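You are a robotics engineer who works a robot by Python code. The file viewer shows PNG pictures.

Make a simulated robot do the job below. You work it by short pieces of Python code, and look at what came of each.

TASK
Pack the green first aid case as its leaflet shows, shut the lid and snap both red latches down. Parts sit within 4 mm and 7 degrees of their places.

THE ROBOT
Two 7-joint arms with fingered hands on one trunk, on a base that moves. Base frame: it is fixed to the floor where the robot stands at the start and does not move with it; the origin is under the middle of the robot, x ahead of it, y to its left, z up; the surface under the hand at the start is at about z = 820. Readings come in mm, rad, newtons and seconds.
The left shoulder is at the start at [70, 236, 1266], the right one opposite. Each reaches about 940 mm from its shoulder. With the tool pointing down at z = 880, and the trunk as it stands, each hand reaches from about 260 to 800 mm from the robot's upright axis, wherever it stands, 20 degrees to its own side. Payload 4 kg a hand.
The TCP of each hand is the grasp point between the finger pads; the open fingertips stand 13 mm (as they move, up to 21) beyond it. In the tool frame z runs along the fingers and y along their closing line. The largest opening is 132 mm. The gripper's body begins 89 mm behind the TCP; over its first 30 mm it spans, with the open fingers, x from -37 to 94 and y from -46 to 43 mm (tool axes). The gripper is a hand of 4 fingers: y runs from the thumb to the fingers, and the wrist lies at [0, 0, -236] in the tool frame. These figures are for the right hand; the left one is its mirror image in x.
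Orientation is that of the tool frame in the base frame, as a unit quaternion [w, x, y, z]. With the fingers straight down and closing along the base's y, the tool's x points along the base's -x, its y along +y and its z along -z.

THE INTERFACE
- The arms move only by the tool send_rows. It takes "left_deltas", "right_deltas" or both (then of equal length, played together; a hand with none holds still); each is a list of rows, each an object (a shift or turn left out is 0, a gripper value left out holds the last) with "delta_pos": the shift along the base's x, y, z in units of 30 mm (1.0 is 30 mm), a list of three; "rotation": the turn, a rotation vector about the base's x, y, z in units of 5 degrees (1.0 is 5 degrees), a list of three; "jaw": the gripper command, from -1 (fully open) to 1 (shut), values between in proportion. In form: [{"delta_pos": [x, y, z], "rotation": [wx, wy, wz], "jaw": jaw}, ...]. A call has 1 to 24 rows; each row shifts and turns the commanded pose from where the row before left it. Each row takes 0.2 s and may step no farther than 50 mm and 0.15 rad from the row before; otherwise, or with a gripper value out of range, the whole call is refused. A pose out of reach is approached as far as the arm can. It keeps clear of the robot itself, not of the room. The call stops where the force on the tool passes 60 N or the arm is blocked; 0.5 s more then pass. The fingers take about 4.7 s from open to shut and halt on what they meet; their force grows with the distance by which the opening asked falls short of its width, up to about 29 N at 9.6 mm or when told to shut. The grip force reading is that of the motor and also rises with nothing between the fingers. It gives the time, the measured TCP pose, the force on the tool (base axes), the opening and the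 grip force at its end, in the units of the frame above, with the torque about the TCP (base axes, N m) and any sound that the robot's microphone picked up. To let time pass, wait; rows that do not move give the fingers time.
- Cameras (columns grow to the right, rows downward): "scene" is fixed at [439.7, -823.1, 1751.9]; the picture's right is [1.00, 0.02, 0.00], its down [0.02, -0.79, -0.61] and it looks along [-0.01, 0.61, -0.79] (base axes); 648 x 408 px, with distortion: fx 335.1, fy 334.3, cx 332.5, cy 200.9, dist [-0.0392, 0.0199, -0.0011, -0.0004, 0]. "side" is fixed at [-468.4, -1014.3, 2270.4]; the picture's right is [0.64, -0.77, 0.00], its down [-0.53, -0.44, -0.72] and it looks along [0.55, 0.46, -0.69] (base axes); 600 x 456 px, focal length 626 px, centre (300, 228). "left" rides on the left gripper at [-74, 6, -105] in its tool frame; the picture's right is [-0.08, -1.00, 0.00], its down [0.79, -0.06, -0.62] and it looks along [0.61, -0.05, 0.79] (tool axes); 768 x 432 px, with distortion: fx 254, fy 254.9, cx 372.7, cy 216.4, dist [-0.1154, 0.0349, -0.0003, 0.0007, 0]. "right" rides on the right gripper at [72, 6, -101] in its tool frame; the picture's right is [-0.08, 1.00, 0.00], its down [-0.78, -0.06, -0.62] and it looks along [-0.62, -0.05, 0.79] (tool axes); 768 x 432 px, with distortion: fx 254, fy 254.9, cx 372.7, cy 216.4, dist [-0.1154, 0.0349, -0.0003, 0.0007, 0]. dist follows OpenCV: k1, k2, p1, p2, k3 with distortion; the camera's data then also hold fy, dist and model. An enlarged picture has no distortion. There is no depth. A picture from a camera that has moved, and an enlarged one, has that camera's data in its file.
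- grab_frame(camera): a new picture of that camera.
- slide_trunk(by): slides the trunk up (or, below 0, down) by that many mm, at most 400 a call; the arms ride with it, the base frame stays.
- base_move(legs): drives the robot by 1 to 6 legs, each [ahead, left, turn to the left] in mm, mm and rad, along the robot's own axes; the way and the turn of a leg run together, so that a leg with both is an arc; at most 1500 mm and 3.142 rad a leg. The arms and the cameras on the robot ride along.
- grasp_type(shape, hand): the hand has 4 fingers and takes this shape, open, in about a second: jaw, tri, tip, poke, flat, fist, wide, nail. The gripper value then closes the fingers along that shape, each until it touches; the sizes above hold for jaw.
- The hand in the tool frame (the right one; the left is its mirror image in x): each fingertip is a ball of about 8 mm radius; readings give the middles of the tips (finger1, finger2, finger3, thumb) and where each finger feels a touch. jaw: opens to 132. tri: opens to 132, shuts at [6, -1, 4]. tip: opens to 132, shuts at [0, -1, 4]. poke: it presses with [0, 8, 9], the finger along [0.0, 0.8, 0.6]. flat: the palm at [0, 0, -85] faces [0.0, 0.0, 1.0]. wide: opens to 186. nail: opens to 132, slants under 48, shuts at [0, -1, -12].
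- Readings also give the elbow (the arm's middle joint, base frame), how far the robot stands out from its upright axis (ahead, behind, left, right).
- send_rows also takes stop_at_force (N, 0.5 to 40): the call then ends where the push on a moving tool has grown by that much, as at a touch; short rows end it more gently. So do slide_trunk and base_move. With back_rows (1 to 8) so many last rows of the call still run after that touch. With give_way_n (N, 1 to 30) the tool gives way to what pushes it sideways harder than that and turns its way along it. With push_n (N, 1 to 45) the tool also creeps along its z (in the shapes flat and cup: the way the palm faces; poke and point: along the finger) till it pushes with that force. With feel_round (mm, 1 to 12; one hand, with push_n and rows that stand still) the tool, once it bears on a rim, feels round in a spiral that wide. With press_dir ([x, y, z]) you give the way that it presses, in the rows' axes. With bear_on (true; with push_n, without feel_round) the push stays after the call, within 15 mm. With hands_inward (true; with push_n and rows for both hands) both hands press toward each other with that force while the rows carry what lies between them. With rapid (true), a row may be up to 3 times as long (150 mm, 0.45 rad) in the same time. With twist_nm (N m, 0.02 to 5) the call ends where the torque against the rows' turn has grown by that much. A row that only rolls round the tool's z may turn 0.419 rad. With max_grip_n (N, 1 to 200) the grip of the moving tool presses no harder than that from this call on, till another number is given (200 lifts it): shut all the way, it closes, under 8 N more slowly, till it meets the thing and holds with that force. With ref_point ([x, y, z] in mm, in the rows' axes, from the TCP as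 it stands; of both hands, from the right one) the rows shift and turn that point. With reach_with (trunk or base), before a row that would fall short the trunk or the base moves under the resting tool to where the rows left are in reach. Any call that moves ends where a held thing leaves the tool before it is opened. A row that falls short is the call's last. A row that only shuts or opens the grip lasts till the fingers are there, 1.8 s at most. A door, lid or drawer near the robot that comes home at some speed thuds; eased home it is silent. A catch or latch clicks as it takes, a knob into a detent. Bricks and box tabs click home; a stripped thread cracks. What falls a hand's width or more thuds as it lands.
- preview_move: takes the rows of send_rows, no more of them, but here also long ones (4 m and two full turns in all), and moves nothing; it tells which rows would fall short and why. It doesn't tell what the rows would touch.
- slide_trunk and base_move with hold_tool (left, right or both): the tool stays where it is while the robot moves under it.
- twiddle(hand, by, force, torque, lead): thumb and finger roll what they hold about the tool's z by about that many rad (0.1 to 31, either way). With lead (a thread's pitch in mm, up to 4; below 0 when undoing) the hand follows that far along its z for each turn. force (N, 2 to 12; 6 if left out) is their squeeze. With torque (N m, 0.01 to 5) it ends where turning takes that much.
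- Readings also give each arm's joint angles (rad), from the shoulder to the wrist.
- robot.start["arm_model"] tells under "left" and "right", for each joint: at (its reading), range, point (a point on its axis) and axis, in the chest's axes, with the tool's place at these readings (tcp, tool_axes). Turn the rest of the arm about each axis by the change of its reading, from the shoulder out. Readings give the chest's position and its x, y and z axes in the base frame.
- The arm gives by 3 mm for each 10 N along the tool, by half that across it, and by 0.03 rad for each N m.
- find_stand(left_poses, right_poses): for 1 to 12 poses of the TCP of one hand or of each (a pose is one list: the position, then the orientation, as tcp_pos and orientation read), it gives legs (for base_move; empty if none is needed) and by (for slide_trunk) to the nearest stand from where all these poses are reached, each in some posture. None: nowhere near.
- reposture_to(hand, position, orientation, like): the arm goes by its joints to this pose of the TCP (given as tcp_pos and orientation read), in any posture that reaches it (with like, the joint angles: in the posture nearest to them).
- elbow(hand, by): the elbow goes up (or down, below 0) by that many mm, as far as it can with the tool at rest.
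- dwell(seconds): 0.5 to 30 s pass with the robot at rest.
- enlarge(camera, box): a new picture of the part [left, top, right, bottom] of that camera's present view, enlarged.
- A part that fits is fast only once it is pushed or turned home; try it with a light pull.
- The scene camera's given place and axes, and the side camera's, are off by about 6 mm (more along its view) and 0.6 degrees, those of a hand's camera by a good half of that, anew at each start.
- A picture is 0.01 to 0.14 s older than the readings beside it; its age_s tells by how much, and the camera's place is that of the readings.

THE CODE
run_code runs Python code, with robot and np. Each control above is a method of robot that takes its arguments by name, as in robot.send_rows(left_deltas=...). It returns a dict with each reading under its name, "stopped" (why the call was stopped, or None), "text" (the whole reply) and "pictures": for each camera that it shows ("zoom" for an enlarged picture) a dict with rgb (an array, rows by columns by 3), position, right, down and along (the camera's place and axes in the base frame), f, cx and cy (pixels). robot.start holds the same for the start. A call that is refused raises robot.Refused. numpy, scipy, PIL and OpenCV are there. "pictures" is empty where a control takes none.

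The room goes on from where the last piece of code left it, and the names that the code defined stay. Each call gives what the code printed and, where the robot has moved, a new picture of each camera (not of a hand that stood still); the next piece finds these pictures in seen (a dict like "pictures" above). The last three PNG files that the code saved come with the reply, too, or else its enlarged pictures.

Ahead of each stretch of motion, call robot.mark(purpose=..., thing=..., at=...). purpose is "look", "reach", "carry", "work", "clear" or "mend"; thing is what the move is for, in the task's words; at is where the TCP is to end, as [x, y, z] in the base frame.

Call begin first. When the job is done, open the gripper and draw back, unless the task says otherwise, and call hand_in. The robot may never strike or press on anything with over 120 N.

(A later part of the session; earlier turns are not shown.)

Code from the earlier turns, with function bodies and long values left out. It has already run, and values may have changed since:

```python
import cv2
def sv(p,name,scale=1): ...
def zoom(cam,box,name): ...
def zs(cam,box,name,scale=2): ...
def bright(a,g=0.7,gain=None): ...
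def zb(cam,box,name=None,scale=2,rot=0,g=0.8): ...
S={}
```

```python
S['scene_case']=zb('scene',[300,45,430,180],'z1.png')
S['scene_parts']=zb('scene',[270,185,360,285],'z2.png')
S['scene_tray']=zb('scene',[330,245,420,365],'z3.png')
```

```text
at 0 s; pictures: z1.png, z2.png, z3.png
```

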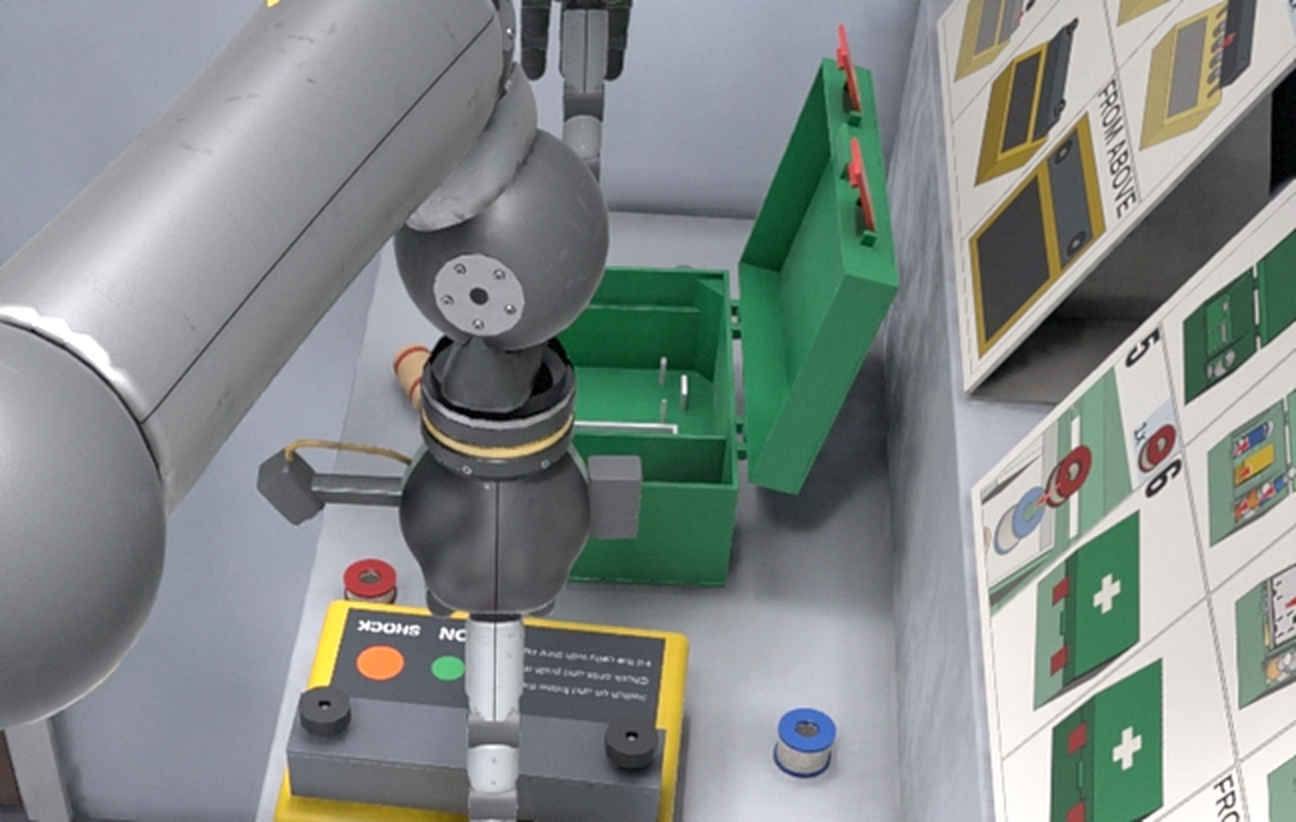

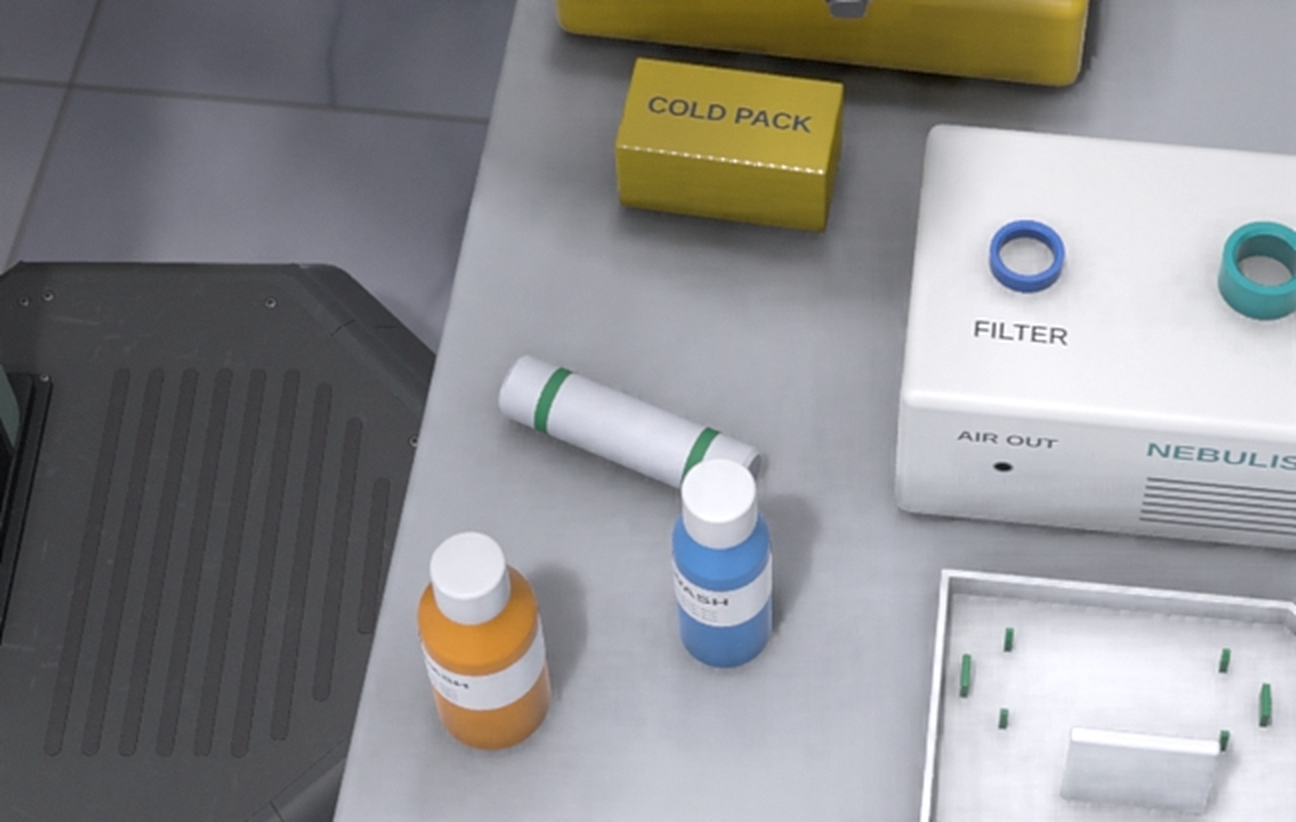

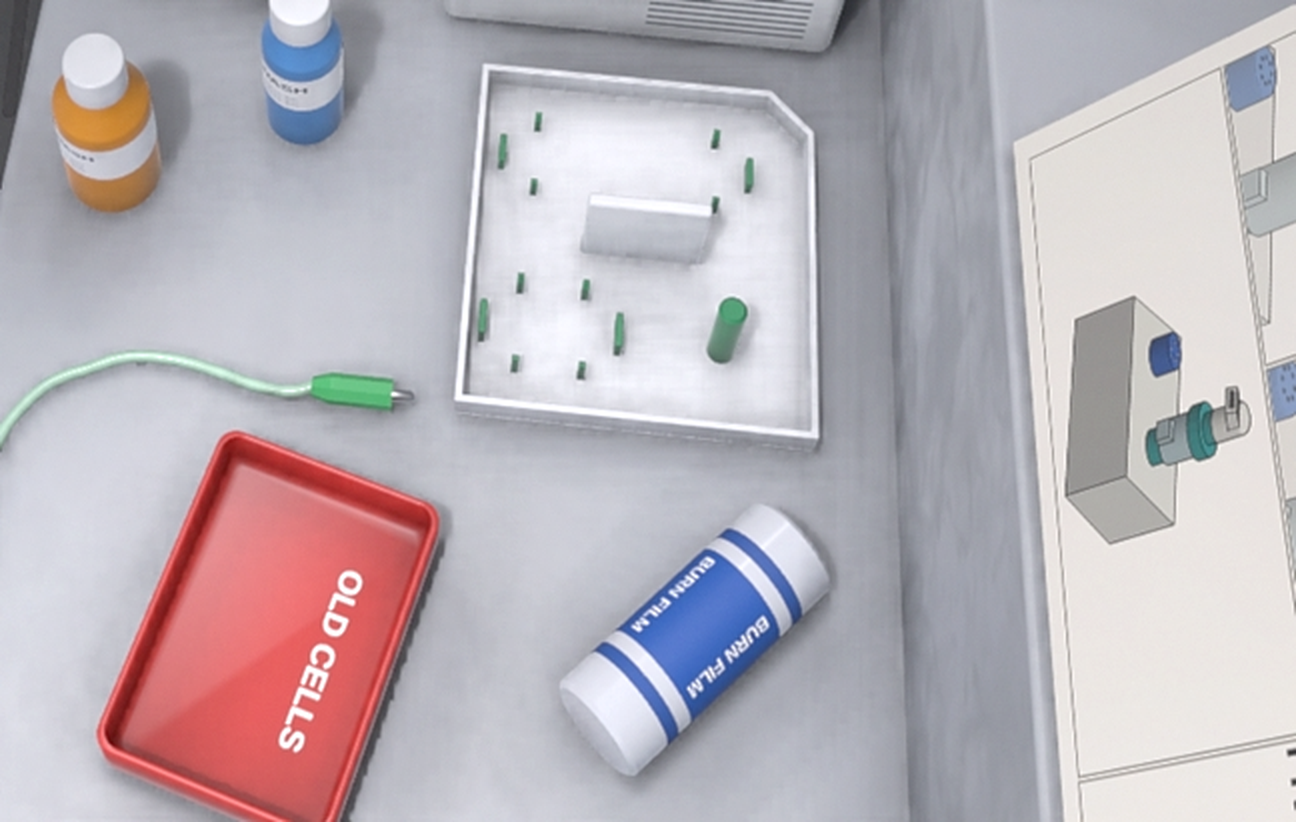

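```python
from scipy.spatial.transform import Rotation as Rot
from scipy.optimize import least_squares
np.set_printoptions(precision=1,suppress=True,linewidth=160)
for k in S: S[k]['cam']=k.split('_')[0]
CAL={c:np.zeros(6) for c in ['side','scene','left','right']}   # offsets in the camera's own axes
def cam(p,cal=None):
    c=(cal or CAL)[p['cam']]
    R=np.array([p['right'],p['down'],p['along']],float).T
    u,_,vt=np.linalg.svd(R); R=u@vt
    pos=np.array(p['position'],float)+R@c[:3]
    R=R@Rot.from_rotvec(c[3:]).as_matrix()
    return pos,R
def proj(p,X,cal=None,s=2):
    pos,R=cam(p,cal)
    q=(np.asarray(X,float)-pos)@R
    return np.stack([p['f']*q[...,0]/q[...,2]+p['cx'],p.get('fy',p['f'])*q[...,1]/q[...,2]+p['cy']],-1)*s
def ray(p,uv,cal=None,s=2):
    pos,R=cam(p,cal)
    d=R@np.array([(uv[0]/s-p['cx'])/p['f'],(uv[1]/s-p['cy'])/p.get('fy',p['f']),1])
    return pos,d/np.linalg.norm(d)
def onz(k,uv,z,s=2):
    p=S[k] if isinstance(k,str) else k
    o,d=ray(p,uv,s=s); return o+d*(z-o[2])/d[2]
def tri(obs):
    A=np.zeros((3,3));b=np.zeros(3)
    for k,uv in obs.items():
        o,d=ray(S[k],uv); M=np.eye(3)-np.outer(d,d); A+=M;b+=M@o
    return np.linalg.solve(A,b)
OBS={
'C_FL':{'side_case':(205,507),'left_case':(329,543)},
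'C_FR':{'side_case':(535,741),'left_case':(1141,645),'right_case':(1345,107)},
'C_BR':{'side_case':(802,571),'right_case':(1094,449),'scene_case':(738,487)},
'C_BL':{'side_case':(468,355),'scene_case':(728,271)},
'C_FRb':{'side_case':(556,876),'right_case':(1152,74)},
'C_BRb':{'side_case':(815,708),'right_case':(978,372),'scene_case':(726,587)},
'T_FL':{'side_tray':(86,327),'right_tray':(1325,168),'scene_tray':(483,64)},
'T_FR':{'side_tray':(496,643),'right_tray':(595,152),'scene_tray':(455,401)},
'T_BR':{'side_tray':(837,350),'right_tray':(850,703),'scene_tray':(819,439)},
'T_BL1':{'side_tray':(389,91),'right_tray':(1421,657),'scene_tray':(771,90)},
'T_BL2':{'side_tray':(478,92),'right_tray':(1366,712),'scene_tray':(815,132)},
'T_peg':{'side_tray':(657,283),'right_tray':(889,647),'scene_tray':(733,310)},
'bluecap':{'side_parts':(843,394),'scene_parts':(718,490)},
'orangecap':{'side_parts':(749,598),'scene_parts':(468,565)},
'CP_FL':{'side_parts':(242,234),'scene_parts':(637,58)},
'CP_FR':{'side_parts':(321,308),'scene_parts':(616,146)},
'CP_BR':{'side_parts':(513,190),'scene_parts':(828,172),'right_case':(381,134)},
'CP_BL':{'side_parts':(431,116),'scene_parts':(844,83),'right_case':(484,143)},
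'redtape':{'left_case':(1124,772),'scene_case':(370,577)},
'nebring':{'side_parts':(807,69),'scene_parts':(1027,253),'right_case':(224,353)},
'shock':{'left_case':(1473,824),'scene_case':(380,663)},
'on':{'right_case':(942,52),'scene_case':(448,668)},
'L_BR':{'side_case':(810,556),'right_case':(1094,465),'scene_case':(749,484)},
'L_BRt':{'side_case':(863,538),'right_case':(1047,506),'scene_case':(797,494)},
'L_FR':{'side_case':(846,250),'right_case':(1369,795),'scene_case':(845,276)},
'L_FRt':{'side_case':(901,233),'right_case':(1284,810),'scene_case':(898,283)},
}
def BA(names=None,extra=None,verbose=True):
    names=names or [n for n in OBS if len(OBS[n])>1]
    cams=list(CAL)
    x0=np.concatenate([CAL[c] for c in cams]+[tri(OBS[n]) for n in names])
    def unp(x):
        return {c:x[6*i:6*i+6] for i,c in enumerate(cams)},{n:x[24+3*i:27+3*i] for i,n in enumerate(names)}
    def res(x,det=False):
        cal,P=unp(x); r=[];D=[]
        cc={k:cam(S[k],cal) for k in {k for n in names for k in OBS[n]}}
        for n in names:
            for k,uv in OBS[n].items():
                p=S[k];pos,R=cc[k];q=(P[n]-pos)@R
                e=np.array([q[0]-(uv[0]/2-p['cx'])/p['f']*q[2],q[1]-(uv[1]/2-p['cy'])/p.get('fy',p['f'])*q[2]])
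                r+=list(e/0.5);D.append((n,k,e))
        for c in cams:
            sp,sr=(5,0.008) if c in('side','scene') else (2.5,0.005)
            r+=list(cal[c][:3]/sp)+list(cal[c][3:]/sr)
        if extra: r+=list(extra(P))
        return D if det else np.array(r)
    o=least_squares(res,x0,loss='soft_l1',f_scale=2,x_scale='jac')
    cal,P=unp(o.x)
    for c in cams: CAL[c]=cal[c].copy()
    if verbose:
        for c in cams: print(c,cal[c][:3],np.round(np.degrees(cal[c][3:]),2).tolist())
        D=res(o.x,True)
        for n in names: print(n,P[n],'res',[round(float(np.linalg.norm(e)),1) for m,k,e in D if m==n])
    return P
P=BA()
print({k:v for k,v in S['left_case'].items() if k!='rgb'})
```

```text
side [5.1 6.1 0.3] [0.18, 0.14, -0.23]
scene [1.3 0.  1.5] [-0.04, 0.43, 0.51]
left [ 0.3 -2.9  4.3] [-0.07, 0.06, 0.26]
right [  1.5   3.6 -10.8] [0.03, 0.1, 0.04]
C_FL [471.2 450.2 907.5] res [0.4, 0.4]
C_FR [458.7 209.1 907.7] res [1.4, 0.2, 0.7]
C_BR [617.  202.3 909.7] res [0.5, 0.8, 0.6]
C_BL [629.1 442.1 908.5] res [0.2, 0.2]
C_FRb [460.1 212.  823.2] res [0.3, 0.3]
C_BRb [618.9 204.1 823.7] res [0.6, 0.5, 0.1]
T_FL [ 494.2 -322.8  836. ] res [0.1, 0.4, 0.4]
T_FR [ 478.3 -480.4  836.9] res [0.0, 0.1, 0.1]
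T_BR [ 626.9 -495.2  837.9] res [0.2, 0.1, 0.1]
T_BL1 [ 623.7 -336.4  838.3] res [0.4, 0.2, 0.3]
T_BL2 [ 641.3 -356.7  837.4] res [0.3, 0.1, 0.2]
T_peg [ 591.8 -452.7  867. ] res [0.1, 0.2, 0.2]
bluecap [ 411.9 -340.4  923.9] res [0.3, 0.3]
orangecap [ 327.4 -370.1  922.9] res [0.1, 0.1]
CP_FL [370.5 -97.6 862.3] res [0.1, 0.1]
CP_FR [ 363.9 -142.8  861.3] res [0.2, 0.2]
CP_BR [ 450.3 -155.7  860.2] res [0.8, 0.8, 0.6]
CP_BL [ 457.1 -109.6  861.4] res [0.5, 0.3, 0.4]
redtape [379.3 196.8 836.9] res [0.3, 0.3]
nebring [ 524.2 -232.8  915.7] res [0.8, 0.6, 0.3]
shock [390.6  69.4 881.8] res [0.1, 0.1]
on [432.5  66.6 880.7] res [0.1, 0.1]
L_BR [624.  203.1 913.1] res [0.6, 0.3, 0.7]
L_BRt [654.9 199.5 907.7] res [0.5, 0.6, 0.3]
L_FR [ 660.1  196.8 1069.8] res [2.5, 1.4, 0.7]
L_FRt [ 692.9  199.1 1060.1] res [0.3, 0.5, 2.5]
{'position': array([ 575.1,  259.2, 1231.9]), 'right': array([ 0.1, -1. , -0. ]), 'down': array([-0.8, -0.1,  0.6]), 'along': array([-0.6, -0. , -0.8]), 'f': 521.7, 'cx': 506.0, 'cy': 489.4, 'age_s': 0.031, 'cam': 'left'}
at 0 s; pictures: none, as the robot has not moved
```

```python
np.set_printoptions(precision=4)
for k in ['right_tray','right_case','left_case','scene_case']:
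    print(k,{kk:v for kk,v in S[k].items() if kk!='rgb'})
for k in ['right','left','scene']:
    print(k,{kk:v for kk,v in robot.start['pictures'][k].items() if kk!='rgb'})
np.set_printoptions(precision=1)
def Z(key,box,name=None,**kw):
    c=key.split('_')[0]
    p=zb(c,box,name,**kw);p['cam']=c;S[key]=p;return p
Z('side_latch',[190,105,245,150],'z1.png')
Z('right_parts',[130,0,450,150],'z2.png')
Z('left_parts',[550,100,768,260],'z3.png')
```

```text
right_tray {'position': array([ 376.8, -174.8, 1201.2]), 'right': array([ 0.0778,  0.997 , -0.0006]), 'down': array([ 0.7857, -0.061 ,  0.6155]), 'along': array([ 0.6137, -0.0484, -0.7881]), 'f': 856.9, 'cx': 981.1, 'cy': 371.1, 'age_s': 0.034, 'cam': 'right'}
right_case {'position': array([ 376.8, -174.8, 1201.2]), 'right': array([ 0.0778,  0.997 , -0.0006]), 'down': array([ 0.7857, -0.061 ,  0.6155]), 'along': array([ 0.6137, -0.0484, -0.7881]), 'f': 360.4, 'cx': 165.0, 'cy': 242.3, 'age_s': 0.034, 'cam': 'right'}
left_case {'position': array([ 575.1,  259.2, 1231.9]), 'right': array([ 0.0786, -0.9969, -0.0009]), 'down': array([-0.7834, -0.0623,  0.6183]), 'along': array([-0.6166, -0.0478, -0.7858]), 'f': 521.7, 'cx': 506.0, 'cy': 489.4, 'age_s': 0.031, 'cam': 'left'}
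scene_case {'position': array([ 439.7, -823.1, 1751.9]), 'right': array([0.9998, 0.0205, 0.    ]), 'down': array([ 0.0162, -0.7904, -0.6124]), 'along': array([-0.0126,  0.6123, -0.7905]), 'f': 1006.3, 'cx': 225.0, 'cy': 473.4, 'age_s': 0.024, 'cam': 'scene'}
right {'position': array([ 376.8, -174.8, 1201.2]), 'right': array([ 0.0778,  0.997 , -0.0006]), 'down': array([ 0.7857, -0.061 ,  0.6155]), 'along': array([ 0.6137, -0.0484, -0.7881]), 'f': 254.0, 'cx': 372.7, 'cy': 216.4, 'fy': 254.9, 'dist': array([-0.1154,  0.0349, -0.0003,  0.0007,  0.    ]), 'model': 'radial', 'age_s': 0.034}
left {'position': array([ 575.1,  259.2, 1231.9]), 'right': array([ 0.0786, -0.9969, -0.0009]), 'down': array([-0.7834, -0.0623,  0.6183]), 'along': array([-0.6166, -0.0478, -0.7858]), 'f': 254.0, 'cx': 372.7, 'cy': 216.4, 'fy': 254.9, 'dist': array([-0.1154,  0.0349, -0.0003,  0.0007,  0.    ]), 'model': 'radial', 'age_s': 0.031}
scene {'position': array([ 439.7, -823.1, 1751.9]), 'right': array([0.9998, 0.0205, 0.    ]), 'down': array([ 0.0162, -0.7904, -0.6124]), 'along': array([-0.0126,  0.6123, -0.7905]), 'f': 335.1, 'cx': 332.5, 'cy': 200.9, 'fy': 334.3, 'dist': array([-0.0392,  0.0199, -0.0011, -0.0004,  0.    ]), 'model': 'radial', 'age_s': 0.024}
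at 0 s; pictures: z1.png, z2.png, z3.png
```

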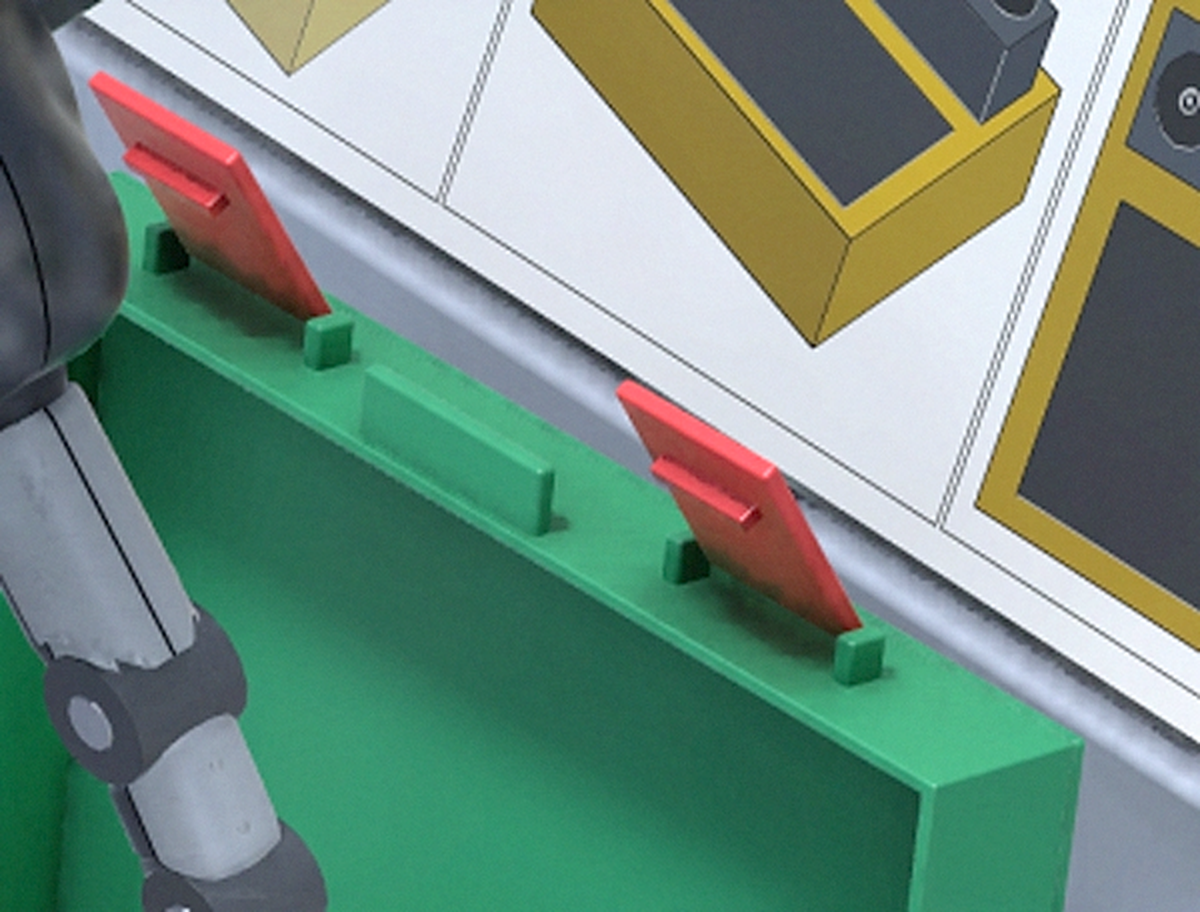

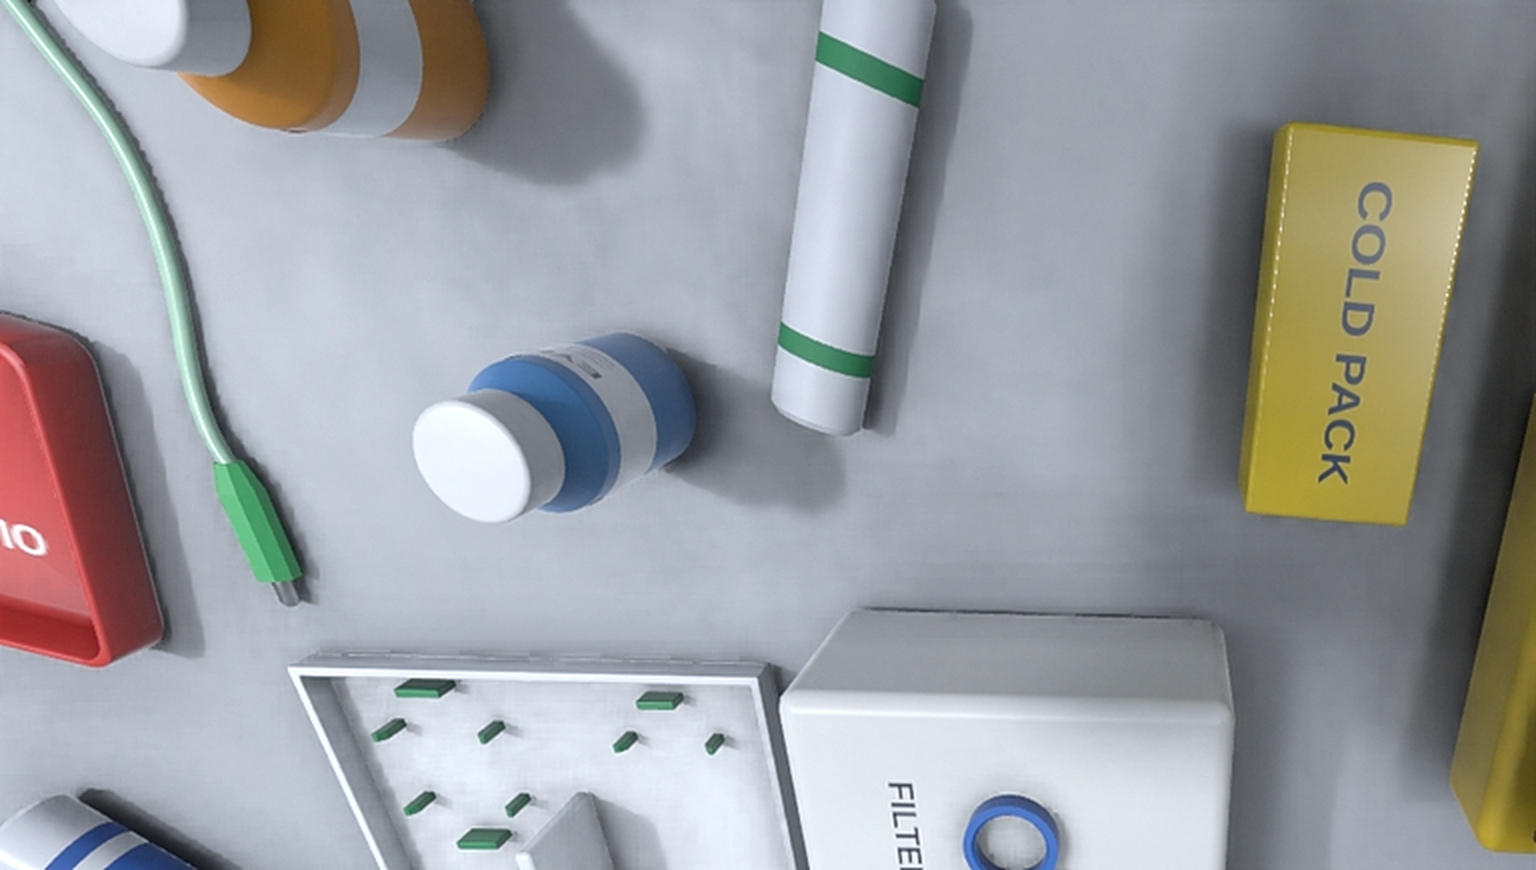

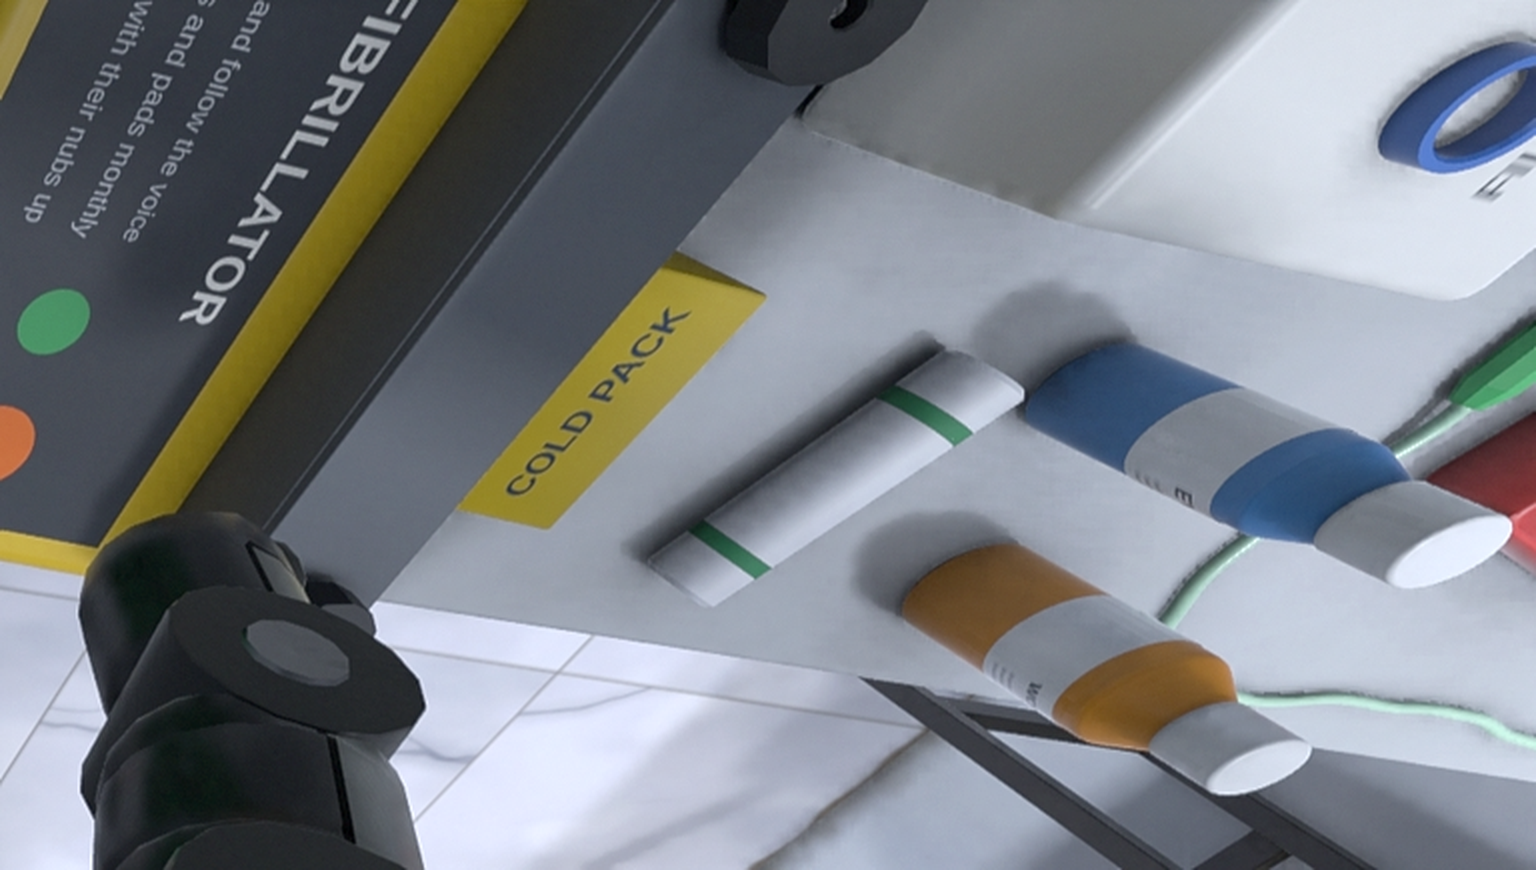

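```python
def add(n,k,uv): OBS.setdefault(n,{})[k]=uv
add('bluecap','right_parts',(471,461)); add('bluecap','left_parts',(1451,551))
add('orangecap','left_parts',(1261,765))
add('CP_BR','left_parts',(767,295)); add('CP_FR','left_parts',(548,530))
add('CP_FR','right_parts',(1291,124)); add('CP_FL','right_parts',(1479,143))
add('on','left_parts',(54,322))
def BA(names=None,extra=None,verbose=True,show=None):
    names=names or [n for n in OBS if len(OBS[n])>1]
    cams=list(CAL); nc=6*len(cams)
    # each hand pose has its own small reading error
    poses=sorted({pid(S[k]) for n in names for k in OBS[n] if S[k]['cam'] in('left','right')})
    for q in poses: PE.setdefault(q,np.zeros(6))
    npz=6*len(poses)
    x0=np.concatenate([CAL[c] for c in cams]+[PE[q] for q in poses]+[tri(OBS[n]) for n in names])
    def unp(x):
        return ({c:x[6*i:6*i+6] for i,c in enumerate(cams)},{q:x[nc+6*i:nc+6*i+6] for i,q in enumerate(poses)},
                {n:x[nc+npz+3*i:nc+npz+3+3*i] for i,n in enumerate(names)})
    keys={k for n in names for k in OBS[n]}
    def res(x,det=False):
        cal,pe,P=unp(x); r=[];D=[]
        cc={k:cam(S[k],cal,pe) for k in keys}
        for n in names:
            for k,uv in OBS[n].items():
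                p=S[k];pos,R=cc[k];q=(P[n]-pos)@R
                e=np.array([q[0]-(uv[0]/2-p['cx'])/p['f']*q[2],q[1]-(uv[1]/2-p['cy'])/p.get('fy',p['f'])*q[2]])
                r+=list(e/0.4);D.append((n,k,e))
        for c in cams:
            sp,sr=(np.array([5,5,12]),0.008) if c in('side','scene') else (np.array([3,3,7]),0.005)
            r+=list(cal[c][:3]/sp)+list(cal[c][3:]/sr)
        for q in poses: r+=list(pe[q][:3]/0.6)+list(pe[q][3:]/0.0015)
        if extra: r+=list(extra(P))
        return D if det else np.array(r)
    o=least_squares(res,x0,loss='soft_l1',f_scale=3,x_scale='jac',max_nfev=30)
    cal,pe,P=unp(o.x)
    for c in cams: CAL[c]=cal[c].copy()
    for q in poses: PE[q]=pe[q].copy()
    if verbose:
        for c in cams: print(c,cal[c][:3],np.round(np.degrees(cal[c][3:]),2).tolist())
        D=res(o.x,True)
        for n in names:
            if show is None or any(n.startswith(s) for s in show): print(n,P[n],'res',[round(float(np.linalg.norm(e)),1) for m,k,e in D if m==n])
    return P
PE={}
def pid(p): return p['cam']+str(np.round(p['position'],1).tolist())
def cam(p,cal=None,pe=None):
    c=(cal or CAL)[p['cam']]
    if '_R' not in p:
        R=np.array([p['right'],p['down'],p['along']],float).T
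        u,_,vt=np.linalg.svd(R); p['_R']=u@vt; p['_id']=pid(p)
    R=p['_R']
    c=c+(PE if pe is None else pe).get(p['_id'],0)
    pos=np.array(p['position'],float)+R@c[:3]
    return pos,R@cv2.Rodrigues(np.array(c[3:],float))[0]
def extra(P):
    r=[]
    def level(ns,s=0.4):
        z=np.array([P[n][2] for n in ns if n in P]); r.extend((z-z.mean())/s)
    level(['C_FL','C_FR','C_BR','C_BL']); level(['T_FL','T_FR','T_BR','T_BL1','T_BL2']); level(['CP_FL','CP_FR','CP_BR','CP_BL'])
    level(['C_FRb','C_BRb','T_FRb','T_FLb','CP_FRb','CP_BRb'],0.7)
    return r
add('T_FRb','side_tray',(492,677));add('T_FRb','right_tray',(638,128));add('T_FRb','scene_tray',(454,414))
add('T_FLb','side_tray',(85,362));add('T_FLb','right_tray',(1343,142))
add('CP_FRb','side_parts',(328,382));add('CP_FRb','scene_parts',(619,205))
add('CP_BRb','side_parts',(515,263));add('CP_BRb','scene_parts',(824,231))
P=BA(extra=extra)
```

```text
side [4.  2.7 5.1] [0.01, 0.08, -0.21]
scene [-0.6 -2.   5.3] [-0.11, 0.31, 0.63]
left [ 0.6 -0.7 10.7] [-0.09, 0.05, 0.17]
right [  1.3   1.7 -12.6] [0.28, 0.06, -0.04]
C_FL [466.2 447.6 907.6] res [0.1, 0.1]
C_FR [454.3 208.8 907.4] res [1.0, 0.1, 0.8]
C_BR [612.7 202.7 907.8] res [0.9, 0.6, 0.7]
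C_BL [624.1 440.6 907.5] res [0.2, 0.2]
C_FRb [455.2 211.1 823.4] res [0.4, 0.3]
C_BRb [613.8 203.5 823.1] res [0.5, 0.4, 0.1]
T_FL [ 489.1 -322.4  838.2] res [0.4, 0.6, 0.3]
T_FR [ 473.5 -479.2  838.6] res [0.1, 0.2, 0.2]
T_BR [ 621.5 -493.8  838.8] res [0.3, 0.3, 0.1]
T_BL1 [ 618.4 -335.7  838.9] res [0.1, 0.3, 0.4]
T_BL2 [ 635.7 -356.   838.5] res [0.3, 0.1, 0.1]
T_peg [ 586.5 -451.5  868.1] res [0.0, 0.1, 0.1]
bluecap [ 407.5 -339.4  924.6] res [0.4, 0.2, 0.5, 0.3]
orangecap [ 323.5 -369.1  924.3] res [0.1, 0.1, 0.1]
CP_FL [366.4 -97.3 862.8] res [0.2, 0.3, 0.1]
CP_FR [ 359.4 -143.   862.8] res [0.2, 0.4, 0.4, 0.0]
CP_BR [ 445.2 -156.2  862.5] res [0.8, 0.9, 0.6, 0.2]
CP_BL [ 452.3 -110.   862.6] res [0.3, 0.4, 0.4]
redtape [375.  196.8 836.5] res [0.5, 0.5]
nebring [ 519.4 -232.6  916.7] res [0.8, 0.6, 0.2]
shock [386.4  70.4 880.8] res [0.0, 0.0]
on [428.   65.8 881.4] res [0.1, 0.1, 0.0]
L_BR [619.1 202.4 912.3] res [0.6, 0.3, 0.7]
L_BRt [649.9 198.8 906.9] res [0.5, 0.6, 0.3]
L_FR [ 655.5  196.  1068.6] res [2.7, 1.6, 0.8]
L_FRt [ 688.2  198.4 1058.9] res [0.4, 0.6, 2.4]
T_FRb [ 473.5 -479.2  823.2] res [0.2, 0.1, 0.2]
T_FLb [ 488.9 -322.7  822.5] res [0.3, 0.2]
CP_FRb [ 359.  -144.   823.3] res [0.3, 0.2]
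CP_BRb [ 444.6 -157.   823. ] res [0.2, 0.2]
at 0 s; pictures: none, as the robot has not moved
```

```python
def ortho(k,z,x0,x1,y0,y1,sc=4,name=None,grid=10,org=(0,0),ang=0,g=0.8):
    # picture: up = +x, left = +y
    p=S[k]
    xs=x1-(np.arange(int((x1-x0)*sc))+.5)/sc; ys=y1-(np.arange(int((y1-y0)*sc))+.5)/sc
    X,Y=np.meshgrid(xs,ys,indexing='ij')
    c,s=np.cos(ang),np.sin(ang)
    W=np.stack([org[0]+c*X-s*Y,org[1]+s*X+c*Y,np.full_like(X,z)],-1)
    uv=proj(p,W,s=1)-0.5
    im=cv2.remap(bright(p['rgb'],g),uv[...,0].astype(np.float32),uv[...,1].astype(np.float32),cv2.INTER_CUBIC)
    if grid:
        ov=im.copy()
        for x in range(int(np.ceil(x0/grid))*grid,int(x1),grid):
            r=int((x1-x)*sc); cv2.line(ov,(0,r),(im.shape[1],r),(255,255,0),1)
        for y in range(int(np.ceil(y0/grid))*grid,int(y1),grid):
            r=int((y1-y)*sc); cv2.line(ov,(r,0),(r,im.shape[0]),(255,255,0),1)
        im=cv2.addWeighted(im,0.75,ov,0.25,0)
        for x in range(int(np.ceil(x0/grid))*grid,int(x1),grid):
            cv2.putText(im,str(x),(0,int((x1-x)*sc)+4),0,0.4,(255,0,0),1)
        for y in range(int(np.ceil(y0/grid))*grid,int(y1),grid):
            cv2.putText(im,str(y),(int((y1-y)*sc)-14,12),0,0.4,(255,0,0),1)
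    if name: sv(im,name)
    return im
def case_frame():
    v=(P['C_FL']-P['C_FR']+P['C_BL']-P['C_BR'])/2; u=(P['C_BR']-P['C_FR']+P['C_BL']-P['C_FL'])/2
    a=(np.arctan2(-v[0],v[1])*240**2+np.arctan2(u[1],u[0])*160**2)/(240**2+160**2)
    c=np.mean([P[n] for n in ['C_FL','C_FR','C_BR','C_BL']],0)
    return c,a
CC,CA=case_frame(); print(CC,np.degrees(CA))
ortho('left_case',838,-100,90,-140,140,name='z1.png',org=CC,ang=CA)
S['side_all']=dict(robot.start['pictures']['side']);S['side_all']['cam']='side'
Z('scene_all',[150,0,500,408])
a=ortho('scene_all',823,100,900,-900,900,sc=0.8,grid=50,name='z2.png')
Z('side_left',[0,0,280,220],'z3.png')
print('wall',onz('side_case',(452,216),823),onz('side_case',(10,440),823),onz('scene_case',(750,219),823),onz('scene_case',(610,212),823))
print('riser foot',onz('scene_case',(890,500),823),onz('scene_tray',(880,10),823),onz('scene_tray',(908,800),823))
```

```text
[539.3 324.9 907.6] -2.6791455851498287
wall [768.7 628.9 823. ] [495.2 654.9 823. ] [665.9 638.1 823. ] [553.5 647.5 823. ]
riser foot [735.4 293.5 823. ] [ 676.9 -284.6  823. ] [ 642.2 -625.6  823. ]
at 0 s; pictures: z1.png, z2.png, z3.png
```

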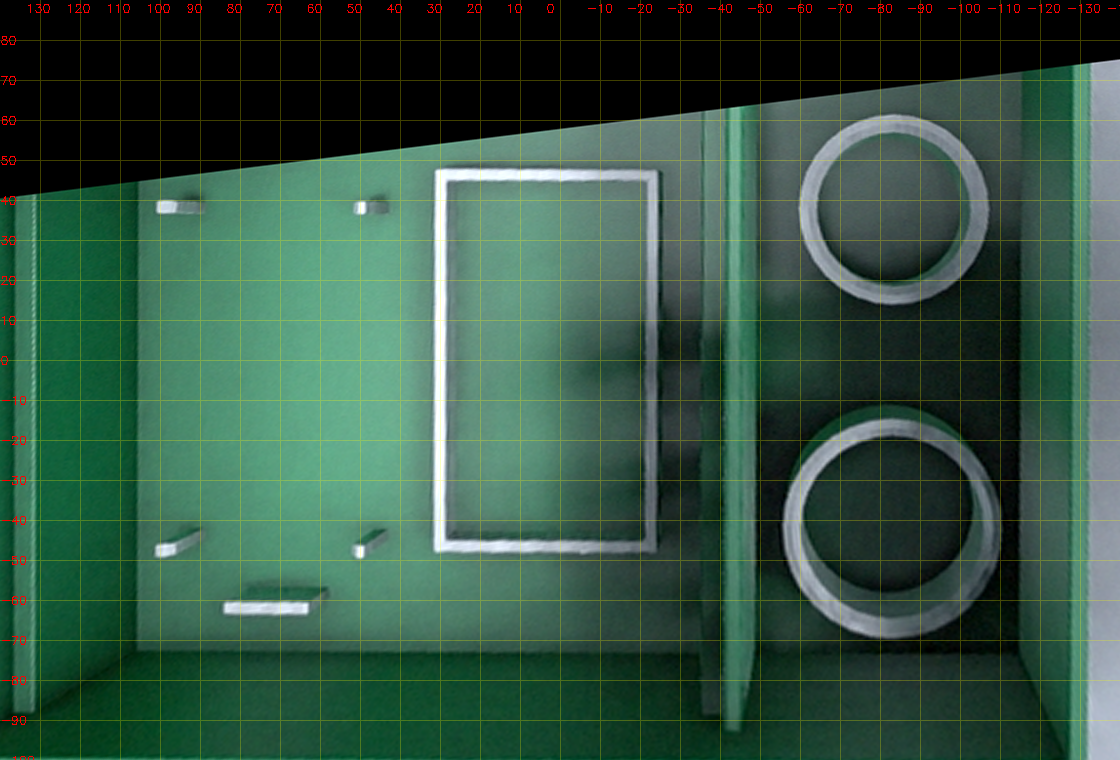

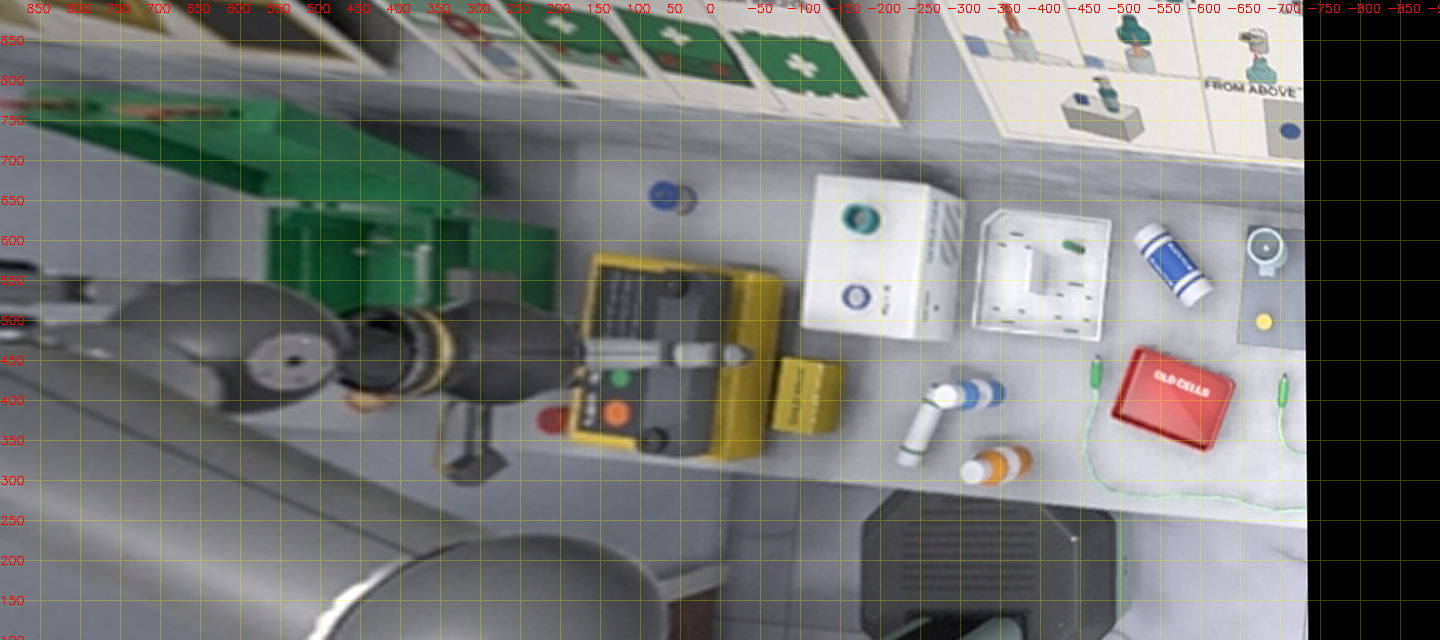

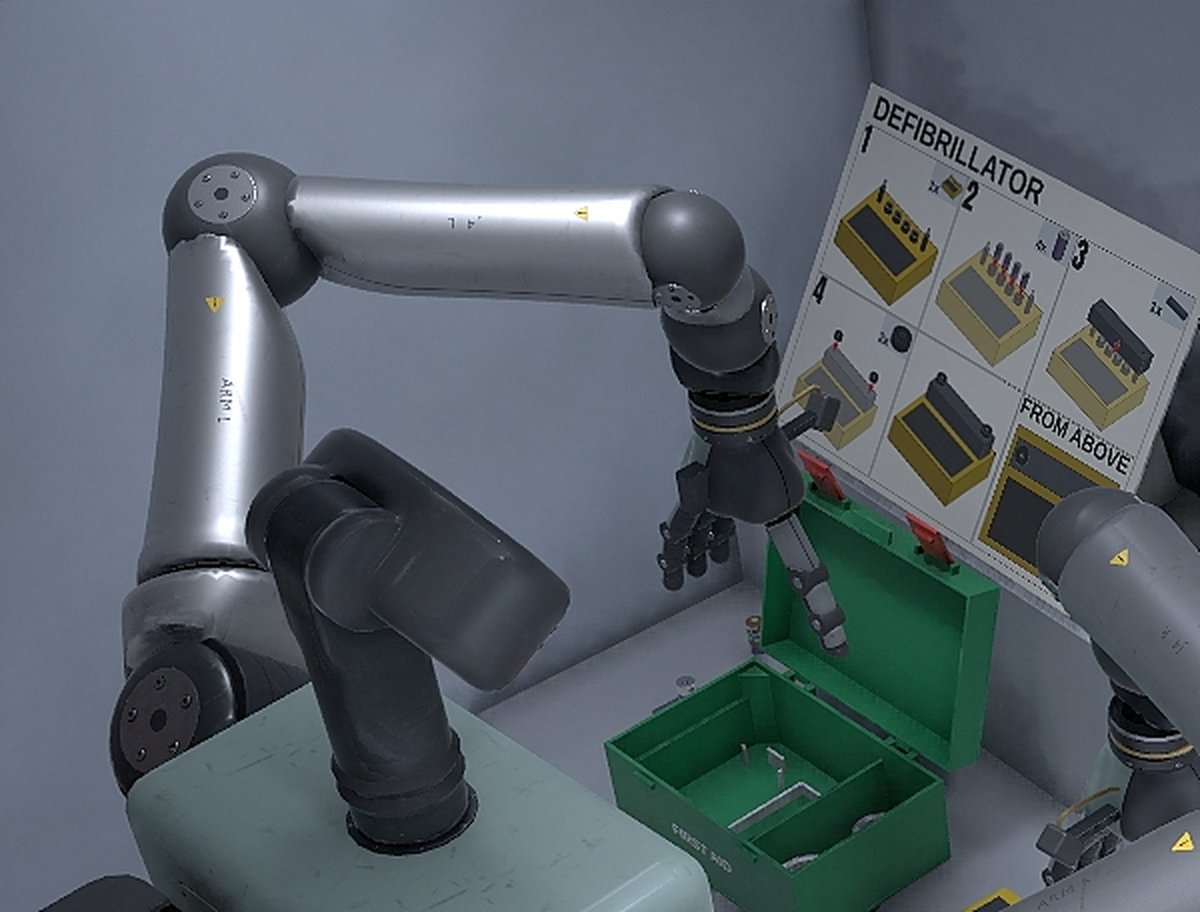

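```python
a=ortho('scene_tray',845,490,650,-650,-500,sc=4)
b=ortho('right_tray',845,490,650,-650,-500,sc=4)
sv(np.hstack([a,b]),'z1.png')
a=ortho('scene_parts',836,290,450,-400,-220,sc=4)
b=ortho('right_parts',836,290,450,-400,-220,sc=4)
sv(np.hstack([a,b]),'z2.png')
a=ortho('left_case',837,340,480,160,440,sc=4)
b=ortho('scene_case',851,590,730,0,100,sc=4)
sv(np.hstack([a,b]),'z3.png')
add('fin_F','side_tray',(411,301));add('fin_F','right_tray',(958,442));add('fin_F','scene_tray',(590,197))
add('fin_B','side_tray',(529,209));add('fin_B','scene_tray',(712,208))
for n in ['fin_F','fin_B']: print(n,tri(OBS[n]))
print('pinBL',tri({'side_case':(448,508),'left_case':(415,35),'right_case':(1452,315),'scene_case':(664,358)}))
print('pinBR',tri({'side_case':(513,552),'left_case':(600,66),'right_case':(1358,319),'scene_case':(664,402)}))
print('frameBL',tri({'side_case':(553,573),'left_case':(667,31),'right_case':(1297,328),'scene_case':(678,425)}))
print('divider back',tri({'side_case':(690,536),'right_case':(1213,421),'scene_case':(724,438)}))
print('ledge back',tri({'side_case':(456,425),'scene_case':(697,309)}))
print('latch R tip R',tri({'side_latch':(772,470),'scene_case':(855,161)}))
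print('latch L tip L',tri({'side_latch':(95,75),'scene_case':(841,25)}))
print('knob',tri({'right_case':(661,367),'scene_case':(632,736)}))
```

```text
fin_F [ 530.2 -405.4  875.8]
fin_B [ 580.8 -410.   874.6]
pinBL [581.8 418.3 849.3]
pinBR [579.7 369.9 848.6]
frameBL [588.6 353.3 839.9]
divider back [610.9 275.1 891. ]
ledge back [603.9 431.9 881.5]
latch R tip R [ 656.9  231.1 1116.3]
latch L tip L [ 670.   401.4 1108.2]
knob [531.3 -41.8 934.8]
at 0 s; pictures: z1.png, z2.png, z3.png
```

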